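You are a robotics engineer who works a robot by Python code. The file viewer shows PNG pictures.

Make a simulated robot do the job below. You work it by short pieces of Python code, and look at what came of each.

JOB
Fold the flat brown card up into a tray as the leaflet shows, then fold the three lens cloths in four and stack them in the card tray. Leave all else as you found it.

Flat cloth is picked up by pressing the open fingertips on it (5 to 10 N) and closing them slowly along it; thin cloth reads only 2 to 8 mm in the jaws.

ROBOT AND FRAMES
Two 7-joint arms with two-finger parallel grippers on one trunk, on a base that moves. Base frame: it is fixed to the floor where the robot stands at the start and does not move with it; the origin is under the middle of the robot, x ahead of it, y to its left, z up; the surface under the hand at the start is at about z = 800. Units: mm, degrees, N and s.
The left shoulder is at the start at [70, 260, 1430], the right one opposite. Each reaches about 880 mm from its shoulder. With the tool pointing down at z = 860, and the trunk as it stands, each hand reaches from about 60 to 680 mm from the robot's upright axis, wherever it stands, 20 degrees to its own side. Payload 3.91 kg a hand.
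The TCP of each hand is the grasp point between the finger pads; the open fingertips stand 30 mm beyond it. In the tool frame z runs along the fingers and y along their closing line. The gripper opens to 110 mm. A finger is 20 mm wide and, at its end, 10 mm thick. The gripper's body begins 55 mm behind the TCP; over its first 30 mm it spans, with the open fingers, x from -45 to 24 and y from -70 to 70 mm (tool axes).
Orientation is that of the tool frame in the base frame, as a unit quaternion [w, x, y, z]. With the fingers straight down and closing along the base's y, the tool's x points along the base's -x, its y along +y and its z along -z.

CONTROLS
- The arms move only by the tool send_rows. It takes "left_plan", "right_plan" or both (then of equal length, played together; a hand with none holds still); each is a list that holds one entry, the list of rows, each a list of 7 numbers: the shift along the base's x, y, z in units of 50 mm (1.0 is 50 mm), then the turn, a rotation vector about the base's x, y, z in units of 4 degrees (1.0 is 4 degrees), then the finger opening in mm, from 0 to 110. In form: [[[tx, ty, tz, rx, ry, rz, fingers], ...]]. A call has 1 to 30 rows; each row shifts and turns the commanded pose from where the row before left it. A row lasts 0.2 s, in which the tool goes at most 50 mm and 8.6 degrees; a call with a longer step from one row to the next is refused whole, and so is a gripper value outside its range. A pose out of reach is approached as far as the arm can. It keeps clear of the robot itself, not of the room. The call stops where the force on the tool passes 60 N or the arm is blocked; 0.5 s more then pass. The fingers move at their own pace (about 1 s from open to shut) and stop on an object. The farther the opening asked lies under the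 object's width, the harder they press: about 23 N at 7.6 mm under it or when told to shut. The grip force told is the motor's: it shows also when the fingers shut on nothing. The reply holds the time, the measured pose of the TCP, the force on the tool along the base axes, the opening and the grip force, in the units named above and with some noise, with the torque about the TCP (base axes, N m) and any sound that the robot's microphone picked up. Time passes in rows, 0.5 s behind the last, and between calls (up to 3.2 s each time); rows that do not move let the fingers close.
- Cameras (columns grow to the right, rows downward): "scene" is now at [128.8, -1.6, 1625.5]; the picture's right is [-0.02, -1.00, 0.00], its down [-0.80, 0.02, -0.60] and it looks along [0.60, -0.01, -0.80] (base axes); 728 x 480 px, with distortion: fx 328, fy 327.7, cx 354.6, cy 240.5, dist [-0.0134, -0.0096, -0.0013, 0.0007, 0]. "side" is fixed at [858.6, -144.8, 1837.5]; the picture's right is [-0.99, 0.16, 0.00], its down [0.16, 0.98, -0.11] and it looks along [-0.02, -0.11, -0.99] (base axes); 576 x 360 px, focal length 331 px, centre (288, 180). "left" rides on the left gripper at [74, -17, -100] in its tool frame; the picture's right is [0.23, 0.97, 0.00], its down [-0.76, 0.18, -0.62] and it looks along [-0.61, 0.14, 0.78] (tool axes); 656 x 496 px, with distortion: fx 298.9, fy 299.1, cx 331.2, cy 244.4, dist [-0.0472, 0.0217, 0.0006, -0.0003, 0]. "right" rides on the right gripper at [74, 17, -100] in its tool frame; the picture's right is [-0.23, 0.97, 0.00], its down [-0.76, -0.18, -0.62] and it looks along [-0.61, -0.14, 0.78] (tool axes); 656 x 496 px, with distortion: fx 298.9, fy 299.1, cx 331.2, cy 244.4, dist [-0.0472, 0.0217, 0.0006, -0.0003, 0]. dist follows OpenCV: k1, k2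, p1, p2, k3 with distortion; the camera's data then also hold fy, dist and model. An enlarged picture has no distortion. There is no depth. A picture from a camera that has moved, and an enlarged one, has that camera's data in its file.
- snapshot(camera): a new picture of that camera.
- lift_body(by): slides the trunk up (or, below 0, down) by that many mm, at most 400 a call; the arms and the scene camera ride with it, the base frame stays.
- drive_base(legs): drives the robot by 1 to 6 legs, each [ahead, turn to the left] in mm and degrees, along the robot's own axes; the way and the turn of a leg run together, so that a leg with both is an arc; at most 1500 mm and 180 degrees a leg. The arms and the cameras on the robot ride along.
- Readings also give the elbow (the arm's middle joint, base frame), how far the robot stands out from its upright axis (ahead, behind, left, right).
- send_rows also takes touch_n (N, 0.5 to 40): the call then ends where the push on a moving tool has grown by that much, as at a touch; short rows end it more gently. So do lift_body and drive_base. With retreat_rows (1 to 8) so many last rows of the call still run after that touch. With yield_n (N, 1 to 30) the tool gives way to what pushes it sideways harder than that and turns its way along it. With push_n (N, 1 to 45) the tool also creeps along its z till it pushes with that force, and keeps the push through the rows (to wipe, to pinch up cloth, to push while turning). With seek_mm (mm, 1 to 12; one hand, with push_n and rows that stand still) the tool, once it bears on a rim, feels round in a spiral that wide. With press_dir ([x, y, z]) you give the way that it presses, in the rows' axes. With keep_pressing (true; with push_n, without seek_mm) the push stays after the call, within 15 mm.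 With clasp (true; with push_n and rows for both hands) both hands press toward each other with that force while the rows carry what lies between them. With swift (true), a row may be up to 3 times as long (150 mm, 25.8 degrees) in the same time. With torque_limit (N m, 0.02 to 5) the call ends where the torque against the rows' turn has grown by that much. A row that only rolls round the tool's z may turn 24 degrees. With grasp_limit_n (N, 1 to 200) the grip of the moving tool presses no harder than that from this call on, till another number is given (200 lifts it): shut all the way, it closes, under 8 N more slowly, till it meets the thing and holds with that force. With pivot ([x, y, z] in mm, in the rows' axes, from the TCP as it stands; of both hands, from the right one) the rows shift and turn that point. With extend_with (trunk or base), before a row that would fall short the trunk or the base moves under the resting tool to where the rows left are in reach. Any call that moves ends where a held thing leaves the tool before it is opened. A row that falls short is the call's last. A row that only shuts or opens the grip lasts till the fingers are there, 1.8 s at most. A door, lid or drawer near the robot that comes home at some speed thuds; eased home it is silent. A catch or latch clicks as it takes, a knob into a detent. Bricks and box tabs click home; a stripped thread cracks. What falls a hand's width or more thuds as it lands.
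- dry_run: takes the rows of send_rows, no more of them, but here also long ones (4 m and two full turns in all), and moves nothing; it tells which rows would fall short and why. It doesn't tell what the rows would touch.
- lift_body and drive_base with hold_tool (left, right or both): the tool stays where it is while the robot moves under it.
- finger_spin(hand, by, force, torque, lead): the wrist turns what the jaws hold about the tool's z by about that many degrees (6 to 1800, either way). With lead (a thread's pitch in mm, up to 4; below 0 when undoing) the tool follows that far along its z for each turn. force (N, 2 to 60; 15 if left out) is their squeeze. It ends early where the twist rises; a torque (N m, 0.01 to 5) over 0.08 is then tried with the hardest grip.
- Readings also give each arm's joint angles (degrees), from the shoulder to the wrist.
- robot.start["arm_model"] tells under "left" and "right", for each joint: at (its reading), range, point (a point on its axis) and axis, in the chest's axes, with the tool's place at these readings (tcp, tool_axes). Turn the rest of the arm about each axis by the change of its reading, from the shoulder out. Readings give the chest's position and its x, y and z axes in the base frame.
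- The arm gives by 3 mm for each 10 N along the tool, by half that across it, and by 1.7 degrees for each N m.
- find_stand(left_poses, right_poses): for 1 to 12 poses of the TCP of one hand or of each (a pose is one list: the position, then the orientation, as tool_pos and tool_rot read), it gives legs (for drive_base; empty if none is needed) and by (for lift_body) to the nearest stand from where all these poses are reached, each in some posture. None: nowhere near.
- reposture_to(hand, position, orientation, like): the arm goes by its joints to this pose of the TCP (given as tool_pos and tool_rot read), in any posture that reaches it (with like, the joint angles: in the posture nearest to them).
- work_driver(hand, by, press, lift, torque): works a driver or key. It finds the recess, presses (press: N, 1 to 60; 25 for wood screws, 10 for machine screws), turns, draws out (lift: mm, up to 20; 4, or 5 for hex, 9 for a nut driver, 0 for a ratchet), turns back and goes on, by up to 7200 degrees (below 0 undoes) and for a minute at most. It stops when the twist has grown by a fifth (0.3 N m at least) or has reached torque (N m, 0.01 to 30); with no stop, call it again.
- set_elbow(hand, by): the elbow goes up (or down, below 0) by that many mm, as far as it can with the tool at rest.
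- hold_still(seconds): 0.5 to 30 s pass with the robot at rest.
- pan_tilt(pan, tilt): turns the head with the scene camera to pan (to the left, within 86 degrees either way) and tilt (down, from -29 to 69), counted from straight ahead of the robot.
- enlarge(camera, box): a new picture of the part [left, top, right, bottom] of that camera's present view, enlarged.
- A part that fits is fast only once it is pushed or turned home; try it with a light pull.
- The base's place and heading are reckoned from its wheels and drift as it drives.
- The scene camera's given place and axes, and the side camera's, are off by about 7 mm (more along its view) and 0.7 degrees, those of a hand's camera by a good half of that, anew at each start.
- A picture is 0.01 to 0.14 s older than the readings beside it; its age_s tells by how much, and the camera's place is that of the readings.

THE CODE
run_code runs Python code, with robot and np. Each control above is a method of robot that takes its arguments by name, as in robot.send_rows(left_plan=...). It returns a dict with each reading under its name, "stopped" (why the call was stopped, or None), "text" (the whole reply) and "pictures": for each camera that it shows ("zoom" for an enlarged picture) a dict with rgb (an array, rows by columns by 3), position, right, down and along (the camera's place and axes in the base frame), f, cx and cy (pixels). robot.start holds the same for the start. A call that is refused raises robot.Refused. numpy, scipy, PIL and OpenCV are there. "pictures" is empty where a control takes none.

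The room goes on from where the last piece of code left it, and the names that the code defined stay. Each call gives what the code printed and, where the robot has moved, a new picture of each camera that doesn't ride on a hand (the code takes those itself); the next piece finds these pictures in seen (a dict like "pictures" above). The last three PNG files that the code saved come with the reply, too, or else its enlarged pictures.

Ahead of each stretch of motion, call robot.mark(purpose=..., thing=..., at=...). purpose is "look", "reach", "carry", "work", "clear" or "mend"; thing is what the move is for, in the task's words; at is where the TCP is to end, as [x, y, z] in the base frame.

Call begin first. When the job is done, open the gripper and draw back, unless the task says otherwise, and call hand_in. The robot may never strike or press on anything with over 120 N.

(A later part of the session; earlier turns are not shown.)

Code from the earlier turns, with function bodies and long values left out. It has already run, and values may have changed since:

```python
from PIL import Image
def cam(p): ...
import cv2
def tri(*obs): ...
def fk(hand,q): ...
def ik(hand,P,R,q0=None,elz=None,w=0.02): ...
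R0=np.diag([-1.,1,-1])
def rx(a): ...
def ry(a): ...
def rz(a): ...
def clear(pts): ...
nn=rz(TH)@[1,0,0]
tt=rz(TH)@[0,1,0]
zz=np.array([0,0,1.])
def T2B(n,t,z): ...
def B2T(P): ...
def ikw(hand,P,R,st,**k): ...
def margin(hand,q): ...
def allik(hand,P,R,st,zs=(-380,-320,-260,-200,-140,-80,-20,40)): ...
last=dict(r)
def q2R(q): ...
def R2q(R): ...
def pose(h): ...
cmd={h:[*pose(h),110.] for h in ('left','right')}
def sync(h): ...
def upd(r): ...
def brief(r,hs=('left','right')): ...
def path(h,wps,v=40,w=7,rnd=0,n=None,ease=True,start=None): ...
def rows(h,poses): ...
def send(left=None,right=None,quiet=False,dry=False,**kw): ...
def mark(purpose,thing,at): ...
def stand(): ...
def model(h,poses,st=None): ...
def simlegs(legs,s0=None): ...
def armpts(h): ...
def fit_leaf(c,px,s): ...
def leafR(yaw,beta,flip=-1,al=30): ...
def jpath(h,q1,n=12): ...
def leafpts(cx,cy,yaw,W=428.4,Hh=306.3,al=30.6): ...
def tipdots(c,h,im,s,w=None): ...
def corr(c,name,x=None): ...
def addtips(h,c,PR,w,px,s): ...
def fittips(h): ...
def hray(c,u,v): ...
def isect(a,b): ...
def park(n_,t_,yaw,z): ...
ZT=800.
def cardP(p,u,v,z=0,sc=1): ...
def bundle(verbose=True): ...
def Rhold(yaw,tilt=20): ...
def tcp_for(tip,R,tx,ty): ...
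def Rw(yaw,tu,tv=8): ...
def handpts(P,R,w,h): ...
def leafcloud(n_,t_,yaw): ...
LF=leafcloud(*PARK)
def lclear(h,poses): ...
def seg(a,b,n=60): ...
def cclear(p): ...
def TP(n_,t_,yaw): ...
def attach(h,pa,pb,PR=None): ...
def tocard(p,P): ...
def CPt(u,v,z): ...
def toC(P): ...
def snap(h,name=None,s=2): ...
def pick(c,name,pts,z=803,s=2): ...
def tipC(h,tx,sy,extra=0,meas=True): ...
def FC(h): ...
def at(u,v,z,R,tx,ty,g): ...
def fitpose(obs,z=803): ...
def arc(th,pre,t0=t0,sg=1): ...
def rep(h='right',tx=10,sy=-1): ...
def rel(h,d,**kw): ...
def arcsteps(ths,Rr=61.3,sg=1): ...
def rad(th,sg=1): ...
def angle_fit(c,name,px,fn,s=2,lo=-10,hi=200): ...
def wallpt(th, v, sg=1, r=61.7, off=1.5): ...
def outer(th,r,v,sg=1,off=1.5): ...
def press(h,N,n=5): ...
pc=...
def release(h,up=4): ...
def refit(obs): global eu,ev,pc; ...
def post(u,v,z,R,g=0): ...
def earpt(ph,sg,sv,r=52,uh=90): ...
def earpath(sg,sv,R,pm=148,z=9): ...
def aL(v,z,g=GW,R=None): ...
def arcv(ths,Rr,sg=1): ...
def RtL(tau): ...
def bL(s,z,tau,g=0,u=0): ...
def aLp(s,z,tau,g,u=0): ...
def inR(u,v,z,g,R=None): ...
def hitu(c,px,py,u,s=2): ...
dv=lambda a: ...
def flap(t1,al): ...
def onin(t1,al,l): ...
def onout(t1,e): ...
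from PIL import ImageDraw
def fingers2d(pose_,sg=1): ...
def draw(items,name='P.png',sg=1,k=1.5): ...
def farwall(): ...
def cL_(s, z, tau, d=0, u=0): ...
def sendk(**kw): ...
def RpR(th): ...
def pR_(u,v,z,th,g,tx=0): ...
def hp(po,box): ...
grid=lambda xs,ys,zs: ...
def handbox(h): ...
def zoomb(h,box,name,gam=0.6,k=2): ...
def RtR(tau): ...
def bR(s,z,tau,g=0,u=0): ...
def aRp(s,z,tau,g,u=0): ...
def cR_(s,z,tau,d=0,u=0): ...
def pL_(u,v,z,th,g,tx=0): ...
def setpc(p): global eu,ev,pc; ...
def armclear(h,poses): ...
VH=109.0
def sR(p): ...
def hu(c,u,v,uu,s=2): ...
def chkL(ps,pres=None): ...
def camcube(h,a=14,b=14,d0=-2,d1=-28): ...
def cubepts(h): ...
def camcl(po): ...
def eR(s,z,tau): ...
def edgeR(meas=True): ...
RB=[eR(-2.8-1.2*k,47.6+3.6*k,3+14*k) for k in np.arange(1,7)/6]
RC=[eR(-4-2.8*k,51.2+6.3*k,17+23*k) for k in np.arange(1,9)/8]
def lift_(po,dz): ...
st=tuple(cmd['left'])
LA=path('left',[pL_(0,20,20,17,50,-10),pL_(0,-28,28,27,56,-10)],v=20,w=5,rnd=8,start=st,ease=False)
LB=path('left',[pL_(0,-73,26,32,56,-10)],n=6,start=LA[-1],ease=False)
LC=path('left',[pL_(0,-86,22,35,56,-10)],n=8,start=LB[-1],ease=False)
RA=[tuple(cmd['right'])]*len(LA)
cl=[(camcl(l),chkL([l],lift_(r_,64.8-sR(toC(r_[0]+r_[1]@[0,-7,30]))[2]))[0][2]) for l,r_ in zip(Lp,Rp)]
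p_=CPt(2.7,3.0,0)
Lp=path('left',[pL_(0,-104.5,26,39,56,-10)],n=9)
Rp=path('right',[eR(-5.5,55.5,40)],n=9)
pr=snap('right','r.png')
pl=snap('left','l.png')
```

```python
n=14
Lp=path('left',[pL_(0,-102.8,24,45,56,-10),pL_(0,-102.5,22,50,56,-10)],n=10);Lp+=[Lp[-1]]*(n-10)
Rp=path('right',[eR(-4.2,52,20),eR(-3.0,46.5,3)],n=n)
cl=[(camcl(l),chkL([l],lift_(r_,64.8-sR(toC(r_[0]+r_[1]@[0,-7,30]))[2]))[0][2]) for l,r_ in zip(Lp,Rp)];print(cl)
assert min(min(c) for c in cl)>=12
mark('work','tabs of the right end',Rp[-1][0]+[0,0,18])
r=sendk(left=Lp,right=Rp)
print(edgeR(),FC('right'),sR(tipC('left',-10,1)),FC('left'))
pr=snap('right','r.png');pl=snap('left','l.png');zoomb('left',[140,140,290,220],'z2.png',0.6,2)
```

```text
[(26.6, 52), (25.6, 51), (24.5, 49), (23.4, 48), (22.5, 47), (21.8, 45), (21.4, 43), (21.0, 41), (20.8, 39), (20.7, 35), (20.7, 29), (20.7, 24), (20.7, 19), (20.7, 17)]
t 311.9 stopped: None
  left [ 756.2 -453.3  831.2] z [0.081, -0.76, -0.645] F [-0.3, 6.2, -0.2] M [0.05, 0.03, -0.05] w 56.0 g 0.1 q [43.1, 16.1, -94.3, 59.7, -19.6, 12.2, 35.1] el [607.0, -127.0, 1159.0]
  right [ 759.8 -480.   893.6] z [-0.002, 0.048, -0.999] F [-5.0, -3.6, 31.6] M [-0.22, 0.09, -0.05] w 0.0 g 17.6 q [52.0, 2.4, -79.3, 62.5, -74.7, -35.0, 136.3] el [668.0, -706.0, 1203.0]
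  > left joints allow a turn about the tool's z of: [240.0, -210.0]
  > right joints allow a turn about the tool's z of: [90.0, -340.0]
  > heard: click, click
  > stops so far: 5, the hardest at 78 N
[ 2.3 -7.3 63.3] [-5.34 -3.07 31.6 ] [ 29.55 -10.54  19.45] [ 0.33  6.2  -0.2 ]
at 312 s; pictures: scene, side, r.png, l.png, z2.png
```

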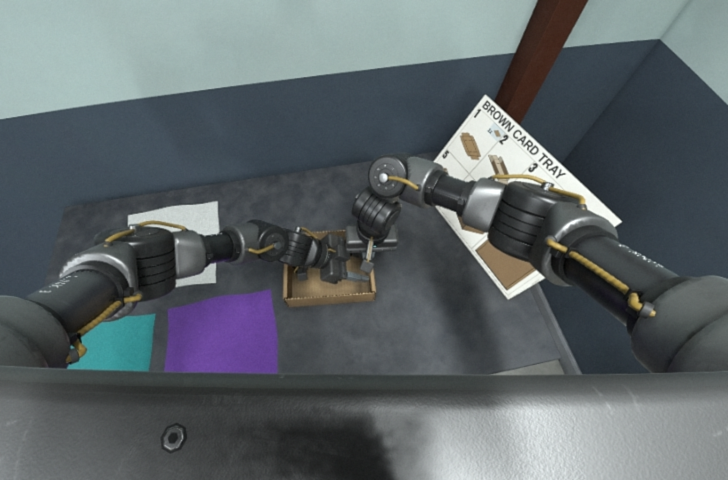

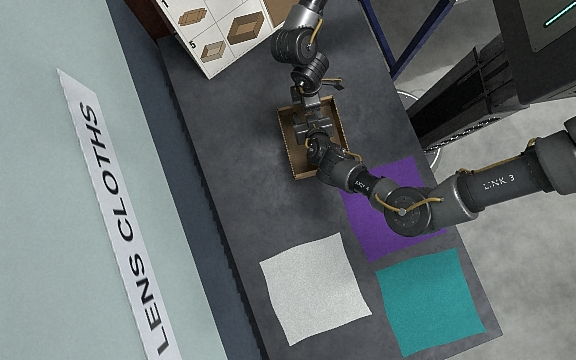

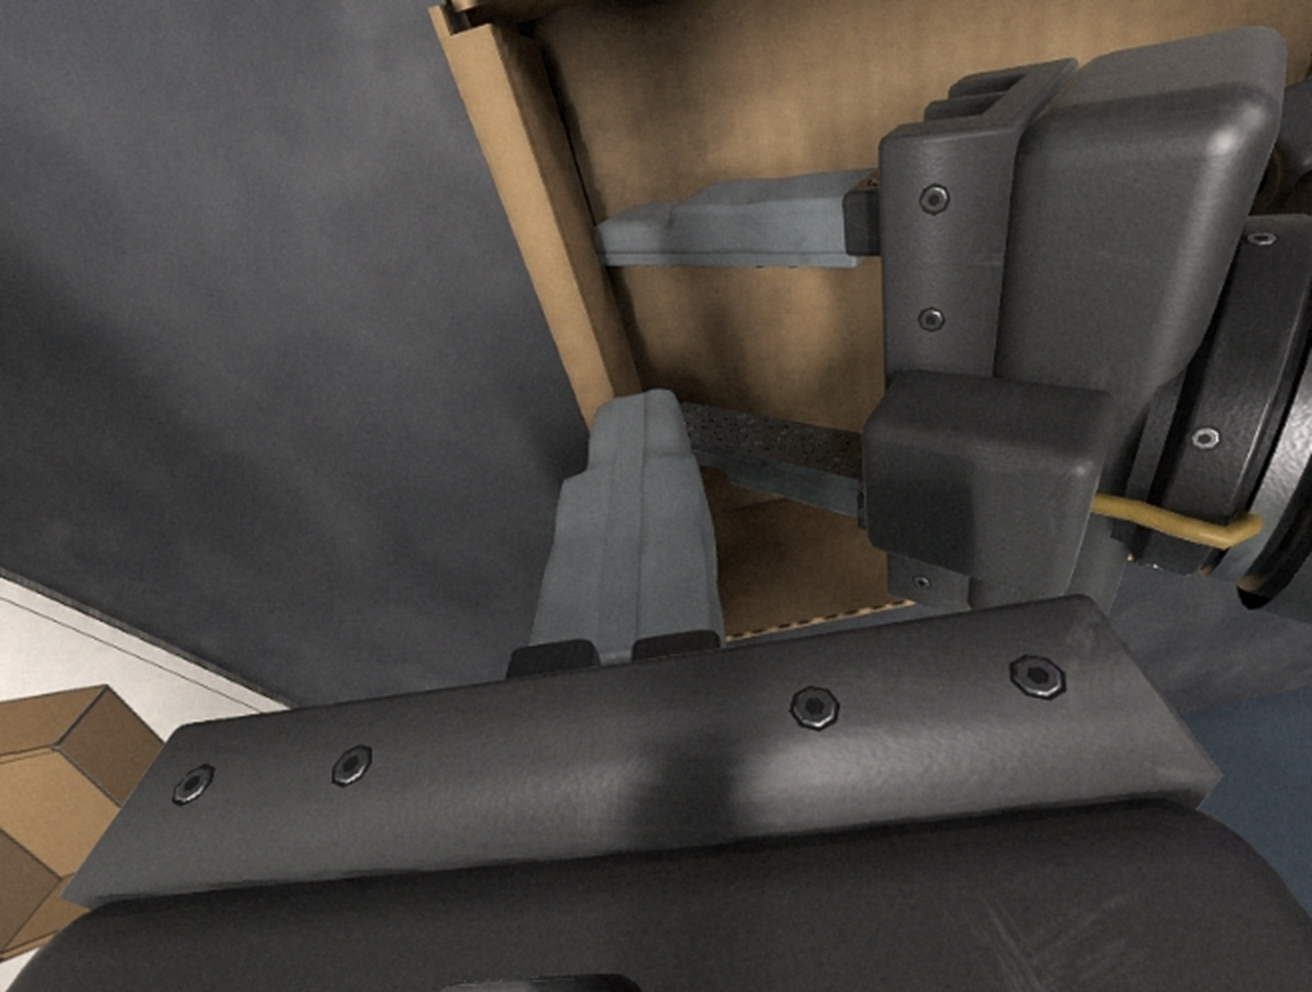

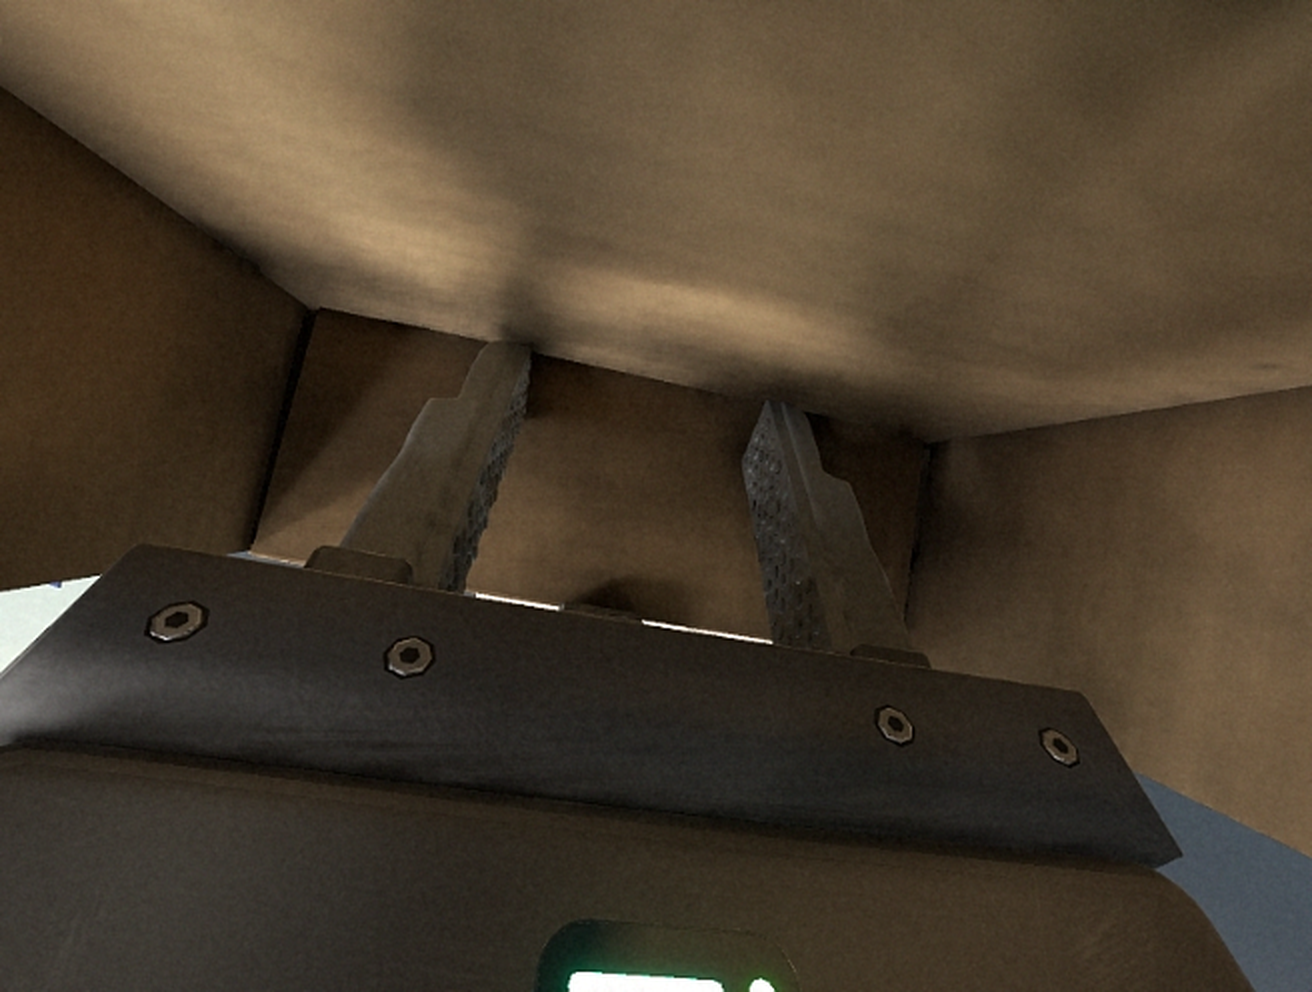

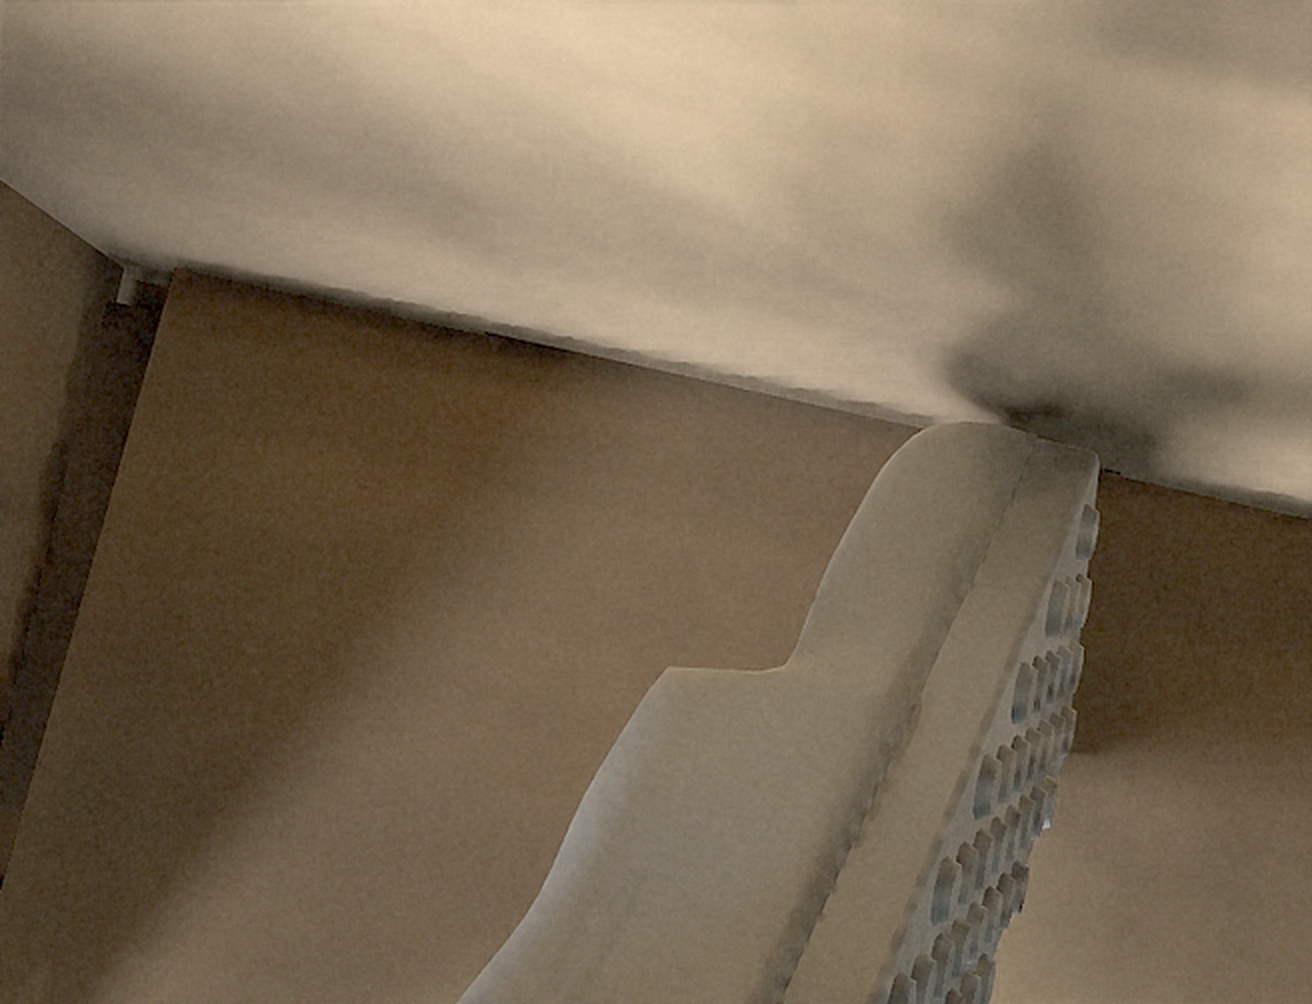

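```python
print(B2T(CPt(0,0,0)),B2T([292.2,-467.1,0]))
print([l for l in last['text'].split('\n') if l.startswith(('stands','robot x','chest','trunk'))])
zs=zoomb('side',[245,225,385,355],'z.png',1.0,2)
zc=zoomb('scene',[150,280,300,380],'z2.png',0.8,2)
```

```text
[ 655.18 -527.07  800.  ] [ 192.31 -516.31    0.  ]
['trunk travel left (down, up): [-942.0, -2.0]', 'robot x, y, heading: [292.2, -467.1, 1.4]', 'stands out: [570.0, 280.0, 410.0, 320.0]', 'chest position: [287.2, -467.3, 1432.4]', 'chest axes: [[0.9998, 0.0203, 0.0029], [-0.0203, 0.9998, -0.001], [-0.003, 0.0009, 1.0]]']
at 312 s; pictures: z.png, z2.png
```

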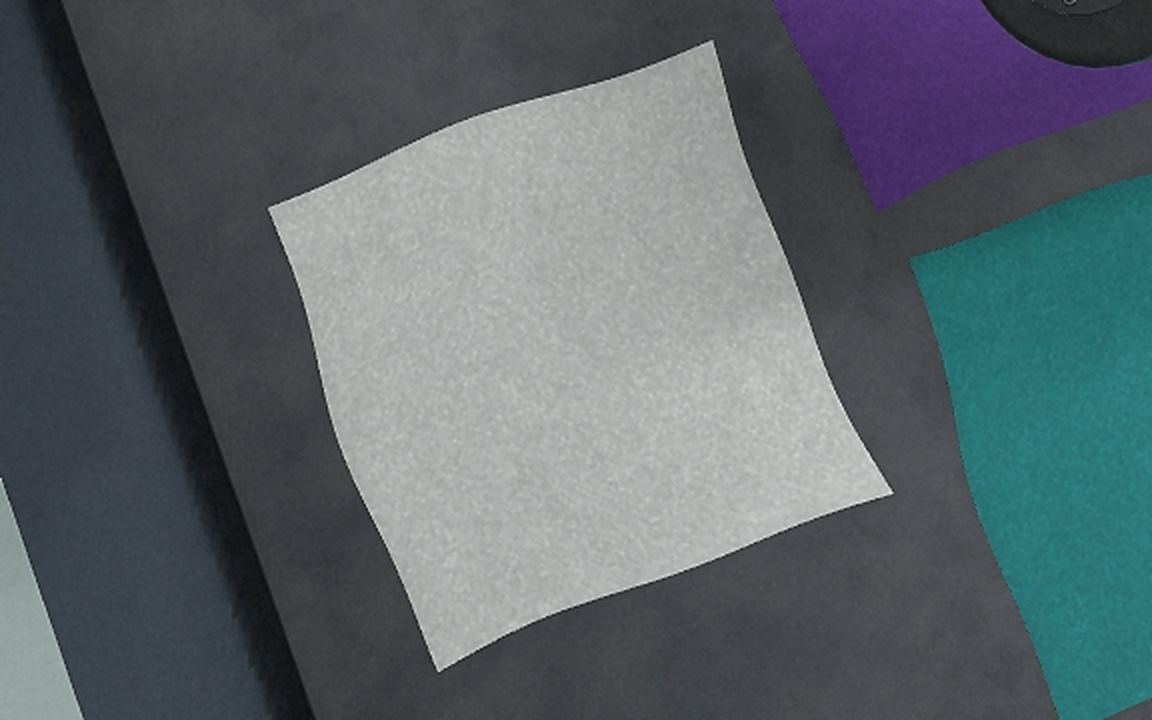

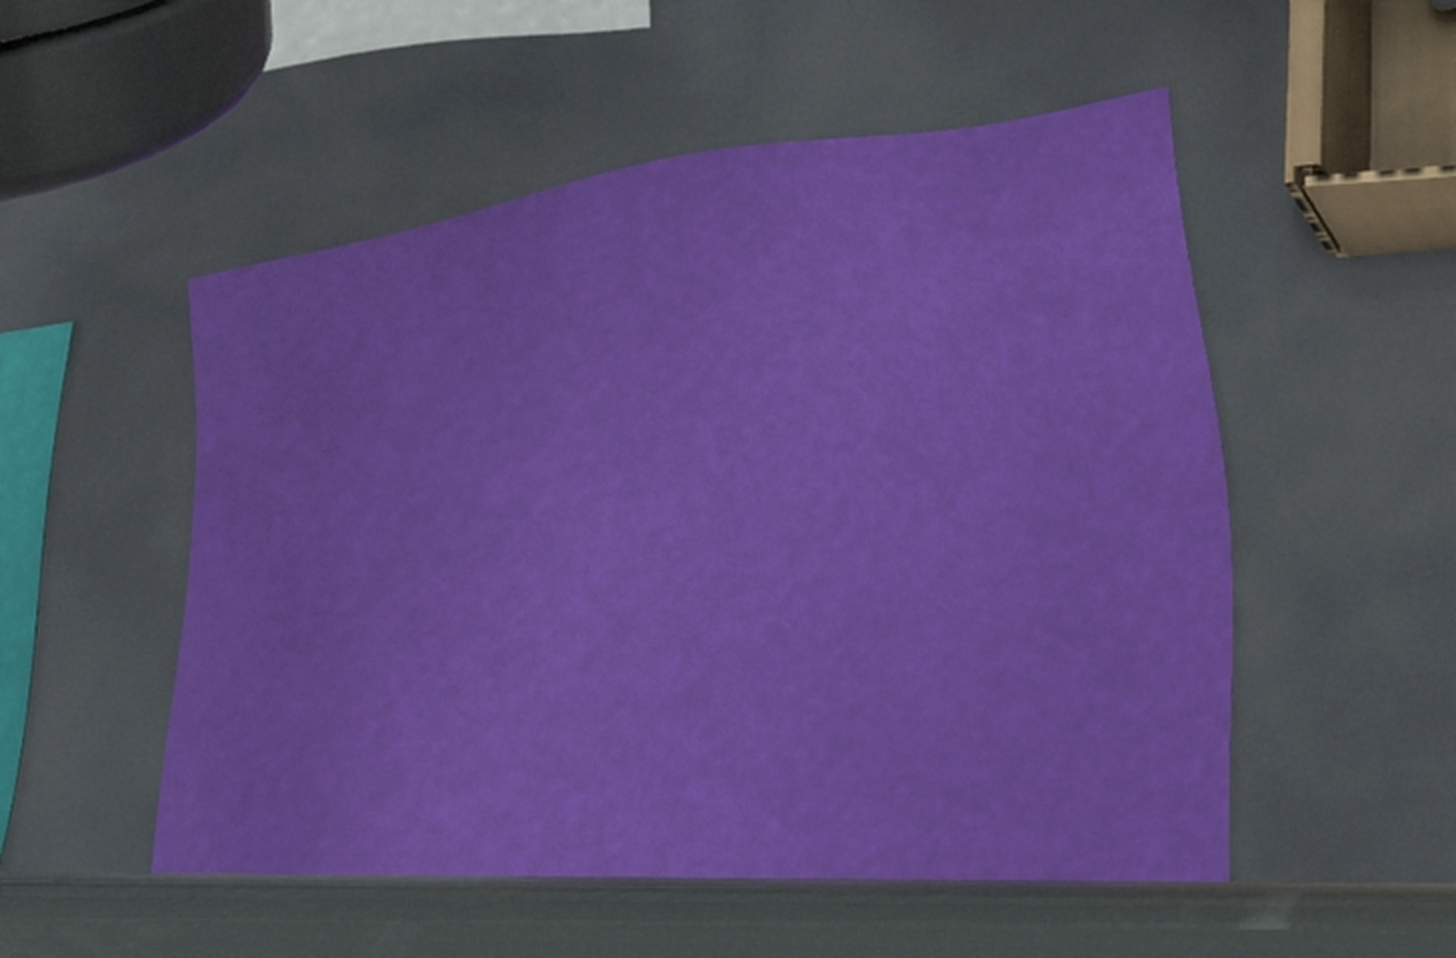

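```python
def zcal(camname,box,base=None):
    """enlarged picture with the camera's calibration carried over"""
    b=base or robot.snapshot(camera=camname)['pictures'][camname]
    z=robot.enlarge(camera=camname,box=box)['pictures']['zoom'];sc=corr(b,camname);c=dict(z)
    M0=np.stack([b[k] for k in ('right','down','along')],1).astype(float);M1=np.stack([sc[k] for k in ('right','down','along')],1);D=M1@np.linalg.inv(M0)
    for k in ('right','down','along'): c[k]=D@np.array(z[k])
    c['position']=sc['position'];return c
def ortho(c,n0,n1,t0,t1,k=2,z=None):
    """top view in table coordinates: up = n, left = t"""
    z=ZT+1 if z is None else z
    N=np.arange(n1,n0,-1/k);Tt=np.arange(t1,t0,-1/k);NN,TT=np.meshgrid(N,Tt,indexing='ij')
    P=NN[...,None]*nn+TT[...,None]*tt+z*zz;P=P.reshape(-1,3)-np.array(c['position'])
    X=P@c['right'];Y=P@c['down'];Z=P@c['along'];ok=Z>10;x=X/np.maximum(Z,1);y=Y/np.maximum(Z,1)
    k1,k2,p1,p2,k3=c.get('dist',np.zeros(5)) if c.get('dist') is not None else np.zeros(5);r2=x*x+y*y;f=1+k1*r2+k2*r2**2+k3*r2**3;ok&=r2<2.5
    xd=x*f+2*p1*x*y+p2*(r2+2*x*x);yd=y*f+p1*(r2+2*y*y)+2*p2*x*y
    u=np.where(ok,c['cx']+c['f']*xd,-9).reshape(NN.shape).astype('f4');v=np.where(ok,c['cy']+c.get('fy',c['f'])*yd,-9).reshape(NN.shape).astype('f4')
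    return cv2.remap(c['rgb'],u-.5,v-.5,cv2.INTER_LINEAR)
def gridim(a,n0,n1,t0,t1,k,name,step=50,marks=()):
    im=Image.fromarray(a);d=ImageDraw.Draw(im,'RGBA')
    for n_ in range(int(np.ceil(n0/step))*step,int(n1),step): d.line([(0,(n1-n_)*k),(a.shape[1],(n1-n_)*k)],fill=(255,255,0,50));d.text((2,(n1-n_)*k),str(n_),fill='yellow')
    for t_ in range(int(np.ceil(t0/step))*step,int(t1),step): d.line([((t1-t_)*k,0),((t1-t_)*k,a.shape[0])],fill=(255,255,0,50));d.text(((t1-t_)*k+2,2),str(t_),fill='yellow')
    for m in marks: x,y=(t1-m[1])*k,(n1-m[0])*k;d.ellipse([x-3,y-3,x+3,y+3],outline='red')
    im.save(name)
c=zcal('side',[190,60,550,360])
a=ortho(c,300,1020,-680,240,1.4);gridim(a,300,1020,-680,240,1.4,'P.png')
print(c['rgb'].shape,c['f'],c['cx'],c['cy'],c['along'])
```

```text
(360, 576, 3) 396.8 230.4 144.0 [-0.03 -0.11 -0.99]
at 312 s; pictures: P.png
```

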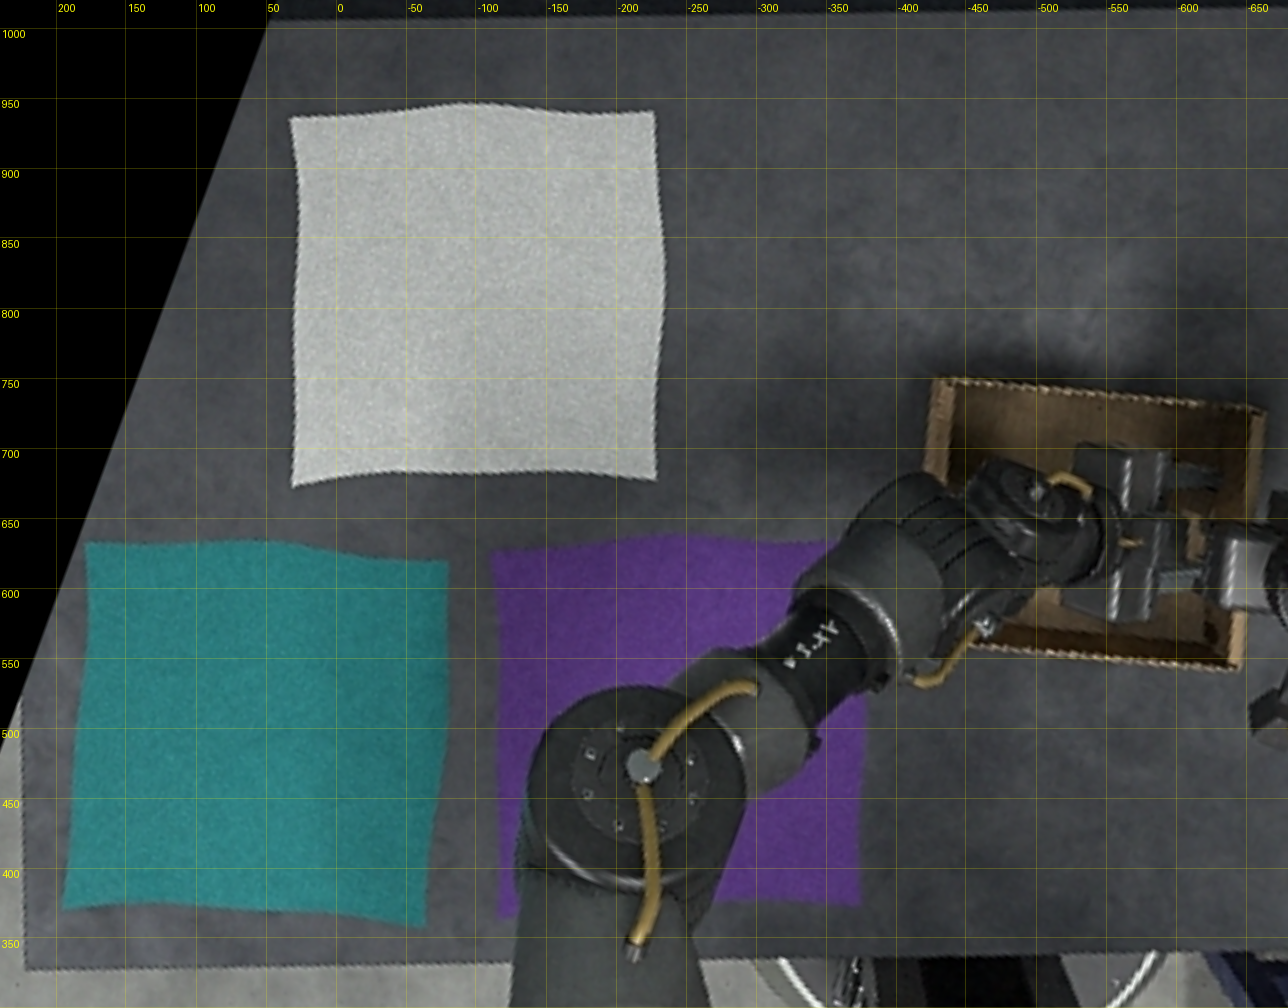

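```python
TH=11.6
def Rn(h,yaw=0,out=0,fw=0):
    """closing line along n, camera outward; out = top leans outward, fw = top leans away from the robot"""
    sg=1 if h=='left' else -1
    return rz(TH+yaw)@ry(fw)@rx(-sg*out)@rz(-90*sg)@R0
def Rt(yaw=0,tau=0,fw=0): return rz(TH+yaw)@ry(fw)@rx(tau)@R0      # closing line along t, camera toward the robot
def tp(n,t,z,R,g): return (T2B(n,t,ZT+z)-R@[0,0,30],R,g)             # fingertip centre at (n,t,z above the table)
def stT(n,t,h=0,zc=1430): p=T2B(n,t,0);return (p[0],p[1],TH+h,zc)
for n0 in (180,240):
  for out in (0,12):
    st=stT(n0,-95);print('stand',n0,'out',out)
    for nm,(n_,t_) in dict(purple=(503,-245),teal=(497,56),white=(810,-98)).items():
        o=[]
        for h,dt in (('left',105),('right',-105)):
            q,e,a,pts,_,_=model(h,[tp(n_,t_+dt,1,Rn(h,0,out),50)],st)[0];o.append((round(e,1),round(a,1),np.round(q).astype(int).tolist()))
        print('  ',nm,o)
    print('   2nd',[(round(e,1),np.round(q).astype(int).tolist()) for q,e,a,pts,_,_ in model('right',[tp(555,-245,1,Rt(),50),tp(555,-150,1,Rt(),50),tp(770,-250,150,Rt(),0),tp(770,-440,10,Rt(0,10),0)],st)])
```

```text
stand 180 out 0
   purple [(np.float64(0.0), np.float64(0.0), [50, -8, -108, 70, -65, -33, 78]), (np.float64(0.0), np.float64(0.0), [49, 38, -106, 100, -52, -38, 53])]
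   teal [(np.float64(0.0), np.float64(0.0), [51, 37, -110, 101, -49, -38, 55]), (np.float64(0.0), np.float64(0.0), [50, -9, -109, 71, -65, -33, 79])]
   white [(np.float64(22.8), np.float64(4.8), [61, -12, -146, 15, -37, 29, 59]), (np.float64(22.0), np.float64(4.6), [61, -12, -146, 14, -37, 30, 59])]
   2nd [(np.float64(0.0), [40, 22, -82, 85, -70, -43, 142]), (np.float64(0.0), [41, 8, -83, 75, -72, -46, 146]), (np.float64(0.0), [65, 12, -75, 53, -83, -25, 127]), (np.float64(0.1), [49, 16, -11, 8, -46, -48, 32])]
stand 180 out 12
   purple [(np.float64(0.0), np.float64(0.0), [47, 2, -104, 80, -52, -35, 66]), (np.float64(0.0), np.float64(0.0), [44, 46, -101, 100, -38, -28, 38])]
   teal [(np.float64(0.0), np.float64(0.0), [47, 46, -106, 101, -35, -27, 39]), (np.float64(0.0), np.float64(0.0), [51, 1, -111, 82, -49, -33, 71])]
   white [(np.float64(14.4), np.float64(2.7), [59, -8, -146, 13, -25, 38, 62]), (np.float64(13.7), np.float64(2.6), [59, -8, -146, 13, -25, 38, 62])]
   2nd [(np.float64(0.0), [40, 22, -82, 85, -70, -43, 142]), (np.float64(0.0), [41, 8, -83, 75, -72, -46, 146]), (np.float64(0.0), [65, 12, -75, 53, -83, -25, 127]), (np.float64(0.1), [49, 16, -11, 8, -46, -48, 32])]
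stand 240 out 0
   purple [(np.float64(0.0), np.float64(0.0), [47, -9, -110, 78, -68, -39, 87]), (np.float64(0.0), np.float64(0.0), [45, 40, -108, 107, -49, -45, 56])]
   teal [(np.float64(0.0), np.float64(0.0), [46, 40, -111, 108, -47, -46, 57]), (np.float64(0.0), np.float64(0.0), [46, -9, -110, 78, -69, -40, 87])]
   white [(np.float64(0.0), np.float64(0.0), [61, -10, -133, 22, -48, 18, 51]), (np.float64(0.0), np.float64(0.0), [64, -9, -138, 29, -43, 19, 58])]
   2nd [(np.float64(0.0), [36, 24, -84, 95, -71, -49, 149]), (np.float64(0.0), [37, 10, -85, 85, -76, -51, 156]), (np.float64(0.0), [65, 18, -82, 76, -83, -23, 145]), (np.float64(0.0), [54, 33, -90, 51, -54, -1, 104])]
stand 240 out 12
   purple [(np.float64(0.0), np.float64(0.0), [42, 3, -104, 88, -53, -44, 70]), (np.float64(0.0), np.float64(0.0), [39, 49, -102, 107, -33, -35, 36])]
   teal [(np.float64(0.0), np.float64(0.0), [42, 49, -108, 108, -30, -35, 37]), (np.float64(0.0), np.float64(0.0), [47, 0, -113, 89, -49, -40, 77])]
   white [(np.float64(0.0), np.float64(0.0), [60, 1, -113, 32, -45, 11, 39]), (np.float64(0.0), np.float64(0.0), [63, 2, -123, 37, -39, 15, 48])]
   2nd [(np.float64(0.0), [36, 24, -84, 95, -71, -49, 149]), (np.float64(0.0), [37, 10, -85, 85, -76, -51, 156]), (np.float64(0.0), [65, 18, -82, 76, -83, -23, 145]), (np.float64(0.0), [54, 33, -90, 51, -54, -1, 104])]
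at 312 s; pictures: none, as the robot has not moved
```

```python
gR=cR_(-5.5,76,2);gR=(gR[0],gR[1],34)
Lw=[pL_(0,-92,24,50,56,-10),pL_(0,-86,45,48,56,-10),pL_(0,-72,68,43,56,-10),pL_(0,-20,105,30,56,-10)]
READY_L=tp(520,-270,150,Rn('left',0,12),50)
Lp=path('left',Lw+[READY_L],v=24,w=5,rnd=10)
print(len(Lp),[(camcl(l),chkL([l],gR)[0][1:3]) for l in Lp])
def traymove(po,n_,t_,yaw):
    c0=CPt(0,0,0);Rz=rz(yaw-pc[2]);return (T2B(n_,t_,ZT)+Rz@(po[0]-c0),Rz@po[1],po[2])
g2=cR_(-5.5,42,1);g3=traymove(g2,750,-400,TH)
print([(round(e,1),np.round(q).astype(int).tolist()) for q,e,a,pts,_,_ in model('right',[gR,g2,g3])],B2T(g3[0]))
print(armclear('right',[gR,g2,g3]))
print([(round(e,1),np.round(q).astype(int).tolist()) for q,e,a,pts,_,_ in model('left',Lp[::3]+[Lp[-1]])])
LFT=np.array([B2T(p) for p in LF]);print(LF.shape,LFT.min(0),LFT.max(0))
```

```text
20 [(13.1, (12, 28)), (5.4, (13, 19)), (16.0, (32, 8)), (41.4, (53, 7)), (66.3, (72, 17)), (92.0, (91, 28)), (107.2, (100, 44)), (119.8, (105, 61)), (133.5, (110, 78)), (147.8, (115, 95)), (163.0, (121, 113)), (178.7, (126, 132)), (194.9, (131, 151)), (211.3, (136, 171)), (228.0, (141, 192)), (244.8, (146, 212)), (261.7, (151, 233)), (278.7, (156, 253)), (293.2, (160, 271)), (300.1, (162, 279))]
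[(np.float64(0.0), [52, 4, -79, 67, -79, -36, 141]), (np.float64(0.0), [51, 2, -81, 60, -72, -36, 135]), (np.float64(18.5), [43, -22, -35, 25, -24, -65, 52])] [ 750.   -504.02  872.  ]
[(234, 241, np.float64(0.0), 67, -78, 140), (218, 248, np.float64(0.0), 60, -72, 134), (296, 335, np.float64(18.5), 24, -24, 52)]
[(np.float64(0.0), [43, 17, -94, 63, -20, 11, 35]), (np.float64(0.0), [50, 25, -95, 81, -29, -4, 44]), (np.float64(0.0), [57, 30, -96, 94, -42, -15, 55]), (np.float64(0.0), [58, 38, -97, 106, -44, -21, 59]), (np.float64(0.0), [58, 46, -99, 116, -47, -26, 62]), (np.float64(0.0), [58, 54, -101, 124, -50, -30, 64]), (np.float64(0.0), [58, 62, -103, 131, -51, -33, 64]), (np.float64(0.0), [58, 63, -103, 131, -51, -33, 63])]
(1000, 3) [  496.47 -1102.49   800.  ] [ 951.73 -821.87 1064.  ]
at 312 s; pictures: none, as the robot has not moved
```

```python
def cRf(s,z,tau,fw,g): return post(0,-(VH+s),z,rz(pc[2])@ry(fw)@rx(tau)@R0,g)
def rp(a,l,z,Rrel,g,st=None):
    x,y,h,_=st or stand();R=rz(h)@Rrel;return (np.array([x,y,ZT])+rz(h)@[a,l,z]-R@[0,0,30],R,g)
gR=cRf(-7,77,11,-12,34);g2=cRf(-5.5,42,1,-25,34);g3=traymove(g2,750,-400,TH)
Lw=[pL_(0,-94,24,50,56,-10),pL_(0,-91,44,49,56,-10),pL_(0,-76,66,46,56,-10),pL_(0,-20,105,32,56,-10)]
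READY_L=rp(330,170,170,rz(-TH)@Rn('left',0,12),50)
Lp=path('left',Lw+[READY_L],v=24,w=5,rnd=8)
print(len(Lp),[(camcl(l),chkL([l],gR)[0][2]) for l in Lp])
Rs=path('right',[g3],v=20,start=g2)
print([(round(e,1),np.round(q).astype(int).tolist()) for q,e,a,pts,_,_ in model('right',[gR,g2]+Rs[::2]+[g3])])
Rp=path('right',[gR],n=4)
r=send(left=Lp,right=Rp+[Rp[-1]]*4+path('right',[g2],n=6,start=gR)+Rs,dry=True)
```

```text
15 [(13.9, 41), (8.8, 31), (11.8, 20), (35.4, 22), (59.7, 34), (85.5, 47), (105.9, 59), (123.4, 70), (141.2, 82), (159.1, 95), (176.9, 107), (194.5, 120), (211.9, 134), (226.6, 148), (233.5, 154)]
[(np.float64(0.0), [47, 15, -79, 85, -62, -43, 134]), (np.float64(0.0), [46, 11, -93, 84, -46, -61, 133]), (np.float64(0.0), [47, 10, -93, 83, -46, -60, 132]), (np.float64(0.0), [48, 5, -93, 76, -45, -57, 129]), (np.float64(0.0), [49, 0, -93, 67, -43, -54, 126]), (np.float64(0.0), [50, -6, -94, 57, -41, -49, 122]), (np.float64(0.0), [51, -13, -94, 45, -38, -43, 117]), (np.float64(0.0), [51, -15, -94, 42, -38, -42, 115])]
every row is in reach
at 312 s; pictures: scene, side
```

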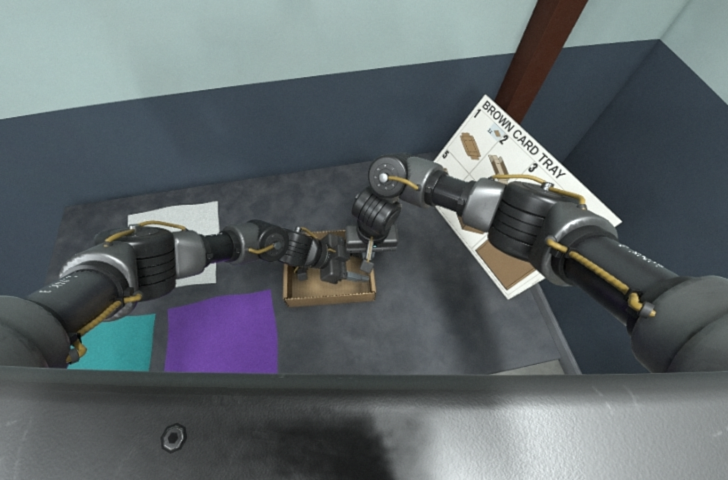

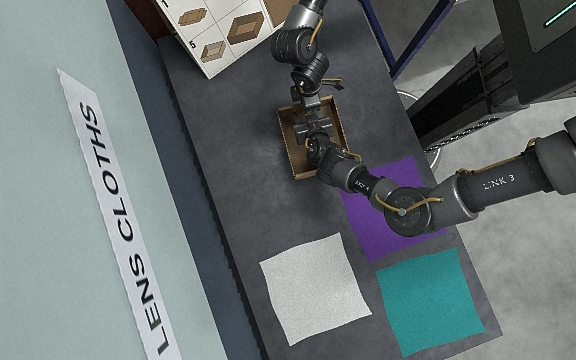

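```python
mark('clear','card tray',READY_L[0])
e0=pL_(0,-95,22,50,56,-10)
R1=path('right',[cR_(-12,71,3)],n=4,ease=False)
L1_=path('left',[e0],n=2,ease=False);L1_+=[e0]*2
Lp=path('left',Lw[1:]+[READY_L],v=24,w=5,rnd=8,start=e0)
Rp=path('right',[gR],n=4,start=R1[-1])
r=sendk(left=L1_+Lp,right=R1+Rp)
pr=snap('right','r.png');zoomb('scene',[260,190,420,320],'z.png',0.8,1)
print([sR(p).round(1) for p in pick(pr,'right',[(500,100)],z=ZT+64)])
```

```text
t 316.7 stopped: None
  left [ 618.2 -283.7  998.5] z [0.006, -0.205, -0.979] F [0.1, 0.0, -0.1] M [-0.01, 0.01, -0.02] w 50.2 g 0.1 q [66.9, 37.1, -102.6, 127.5, -66.1, -30.2, 83.5] el [644.0, 3.0, 1300.0]
  right [ 753.2 -490.   909.2] z [0.179, 0.212, -0.961] F [-0.4, -0.5, 0.7] M [0.05, -0.04, 0.0] w 33.6 g 0.1 q [47.3, 13.8, -78.4, 84.9, -63.1, -43.5, 134.2] el [647.0, -783.0, 1183.0]
  > left joints allow a turn about the tool's z of: [250.0, -90.0]
  > right joints allow a turn about the tool's z of: [120.0, -340.0]
  > stops so far: 5, the hardest at 78 N
[array([-71.2,  -1.6,  64. ])]
at 317 s; pictures: scene, side, r.png, z.png
```

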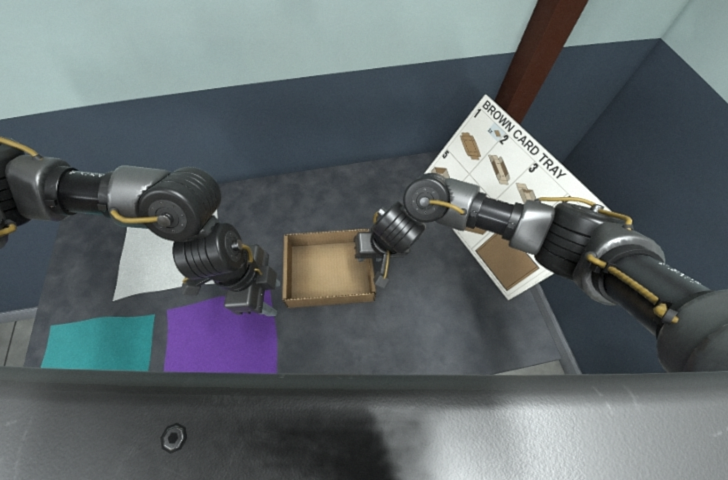

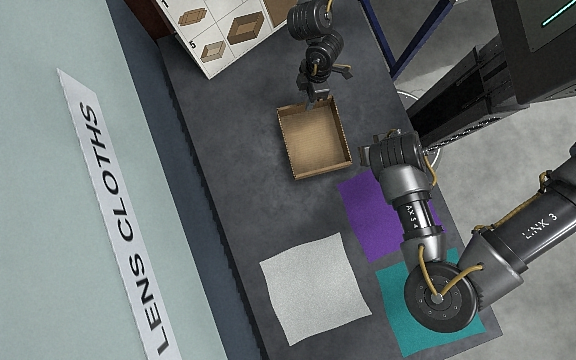

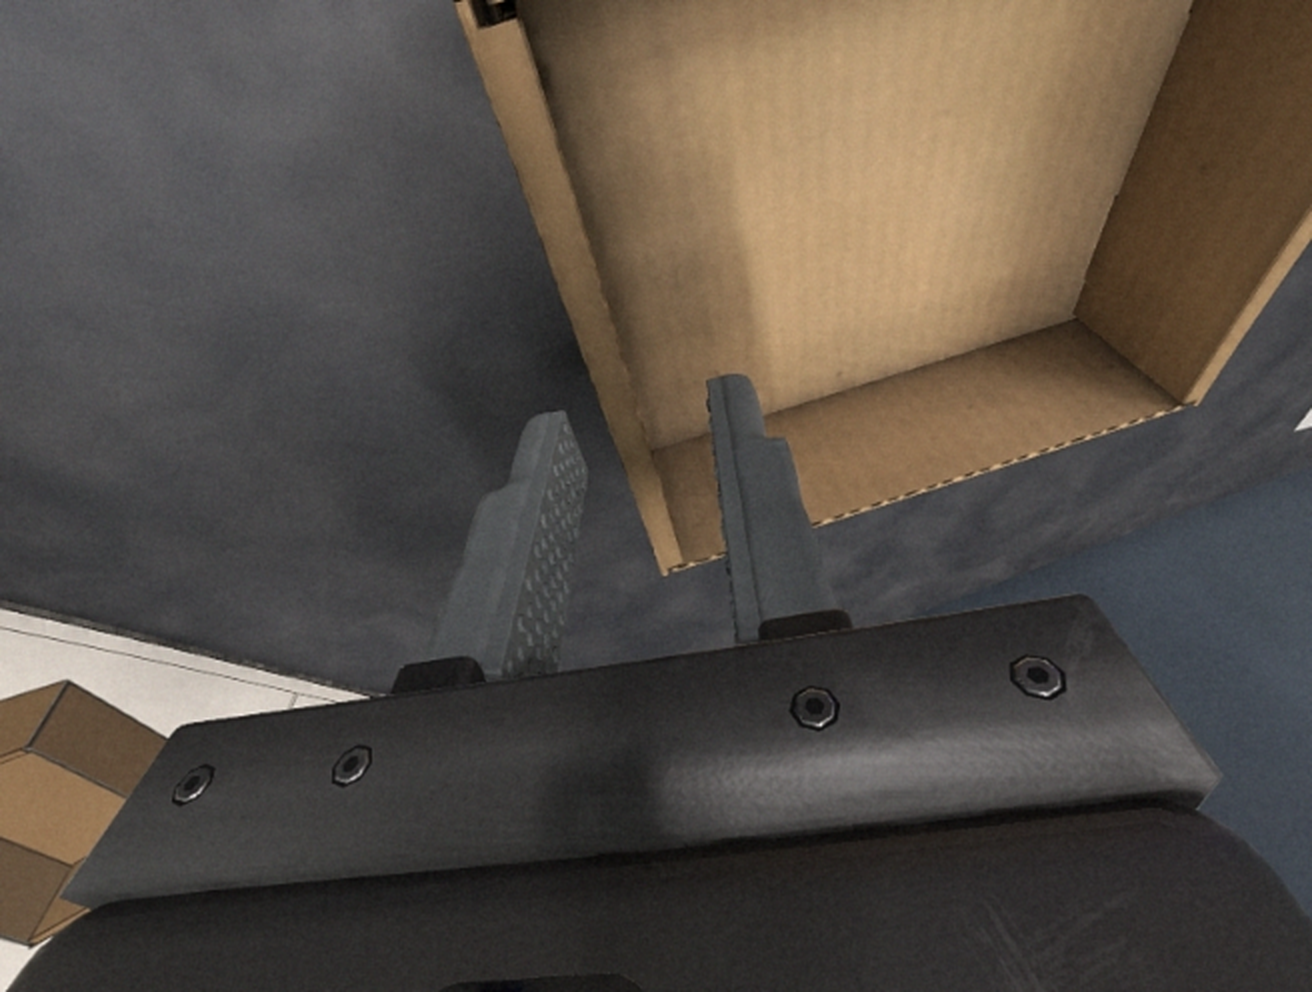

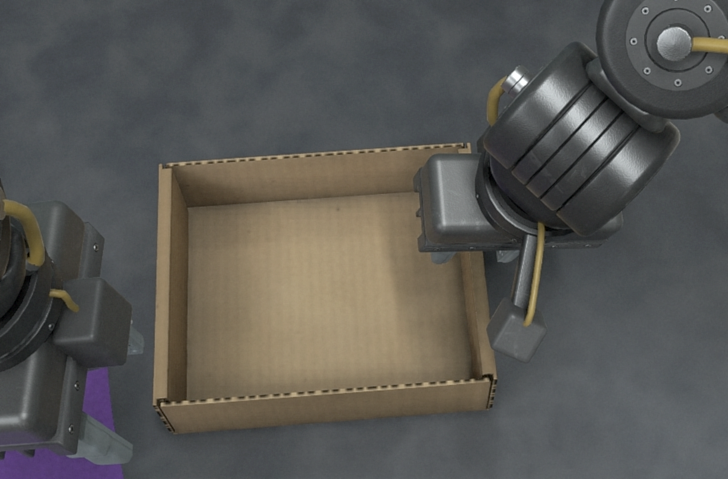

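```python
mark('reach','card tray',g2[0])
g2=cRf(-6,42,1,-25,34);g2c=(g2[0],g2[1],0)
r=send(right=path('right',[g2],n=5),quiet=True);print(r['stopped'],FC('right'))
r=send(right=[g2c],grasp_limit_n=10);
assert 6<r['right_gripper_width']<14
gm=traymove(g2c,748,-505,9);g3=traymove(g2c,752,-400,TH)
mark('carry','card tray',g3[0])
r=send(right=path('right',[gm,g3],v=20,rnd=25))
pr=snap('right','r.png')
```

```text
None [-0.45 -0.46  0.8 ]
t 319.7 stopped: None
  right [ 746.2 -487.2  872.4] z [0.419, 0.064, -0.906] F [0.0, -0.8, 0.8] M [0.04, -0.03, 0.03] w 9.1 g 12.4 q [45.1, 11.0, -90.6, 84.2, -46.5, -61.7, 130.3] el [634.0, -764.0, 1166.0]
  > right joints allow a turn about the tool's z of: [180.0, -350.0]
  > stops so far: 5, the hardest at 78 N
t 322.6 stopped: None
  right [ 825.6 -342.5  872.3] z [0.408, 0.104, -0.907] F [-0.7, -0.7, 1.4] M [0.0, 0.09, 0.03] w 9.1 g 12.2 q [50.6, -15.8, -91.7, 40.1, -37.1, -42.5, 112.3] el [638.0, -589.0, 1206.0]
  > right joints allow a turn about the tool's z of: [80.0, -60.0]
  > stops so far: 5, the hardest at 78 N
at 323 s; pictures: scene, side, r.png
```

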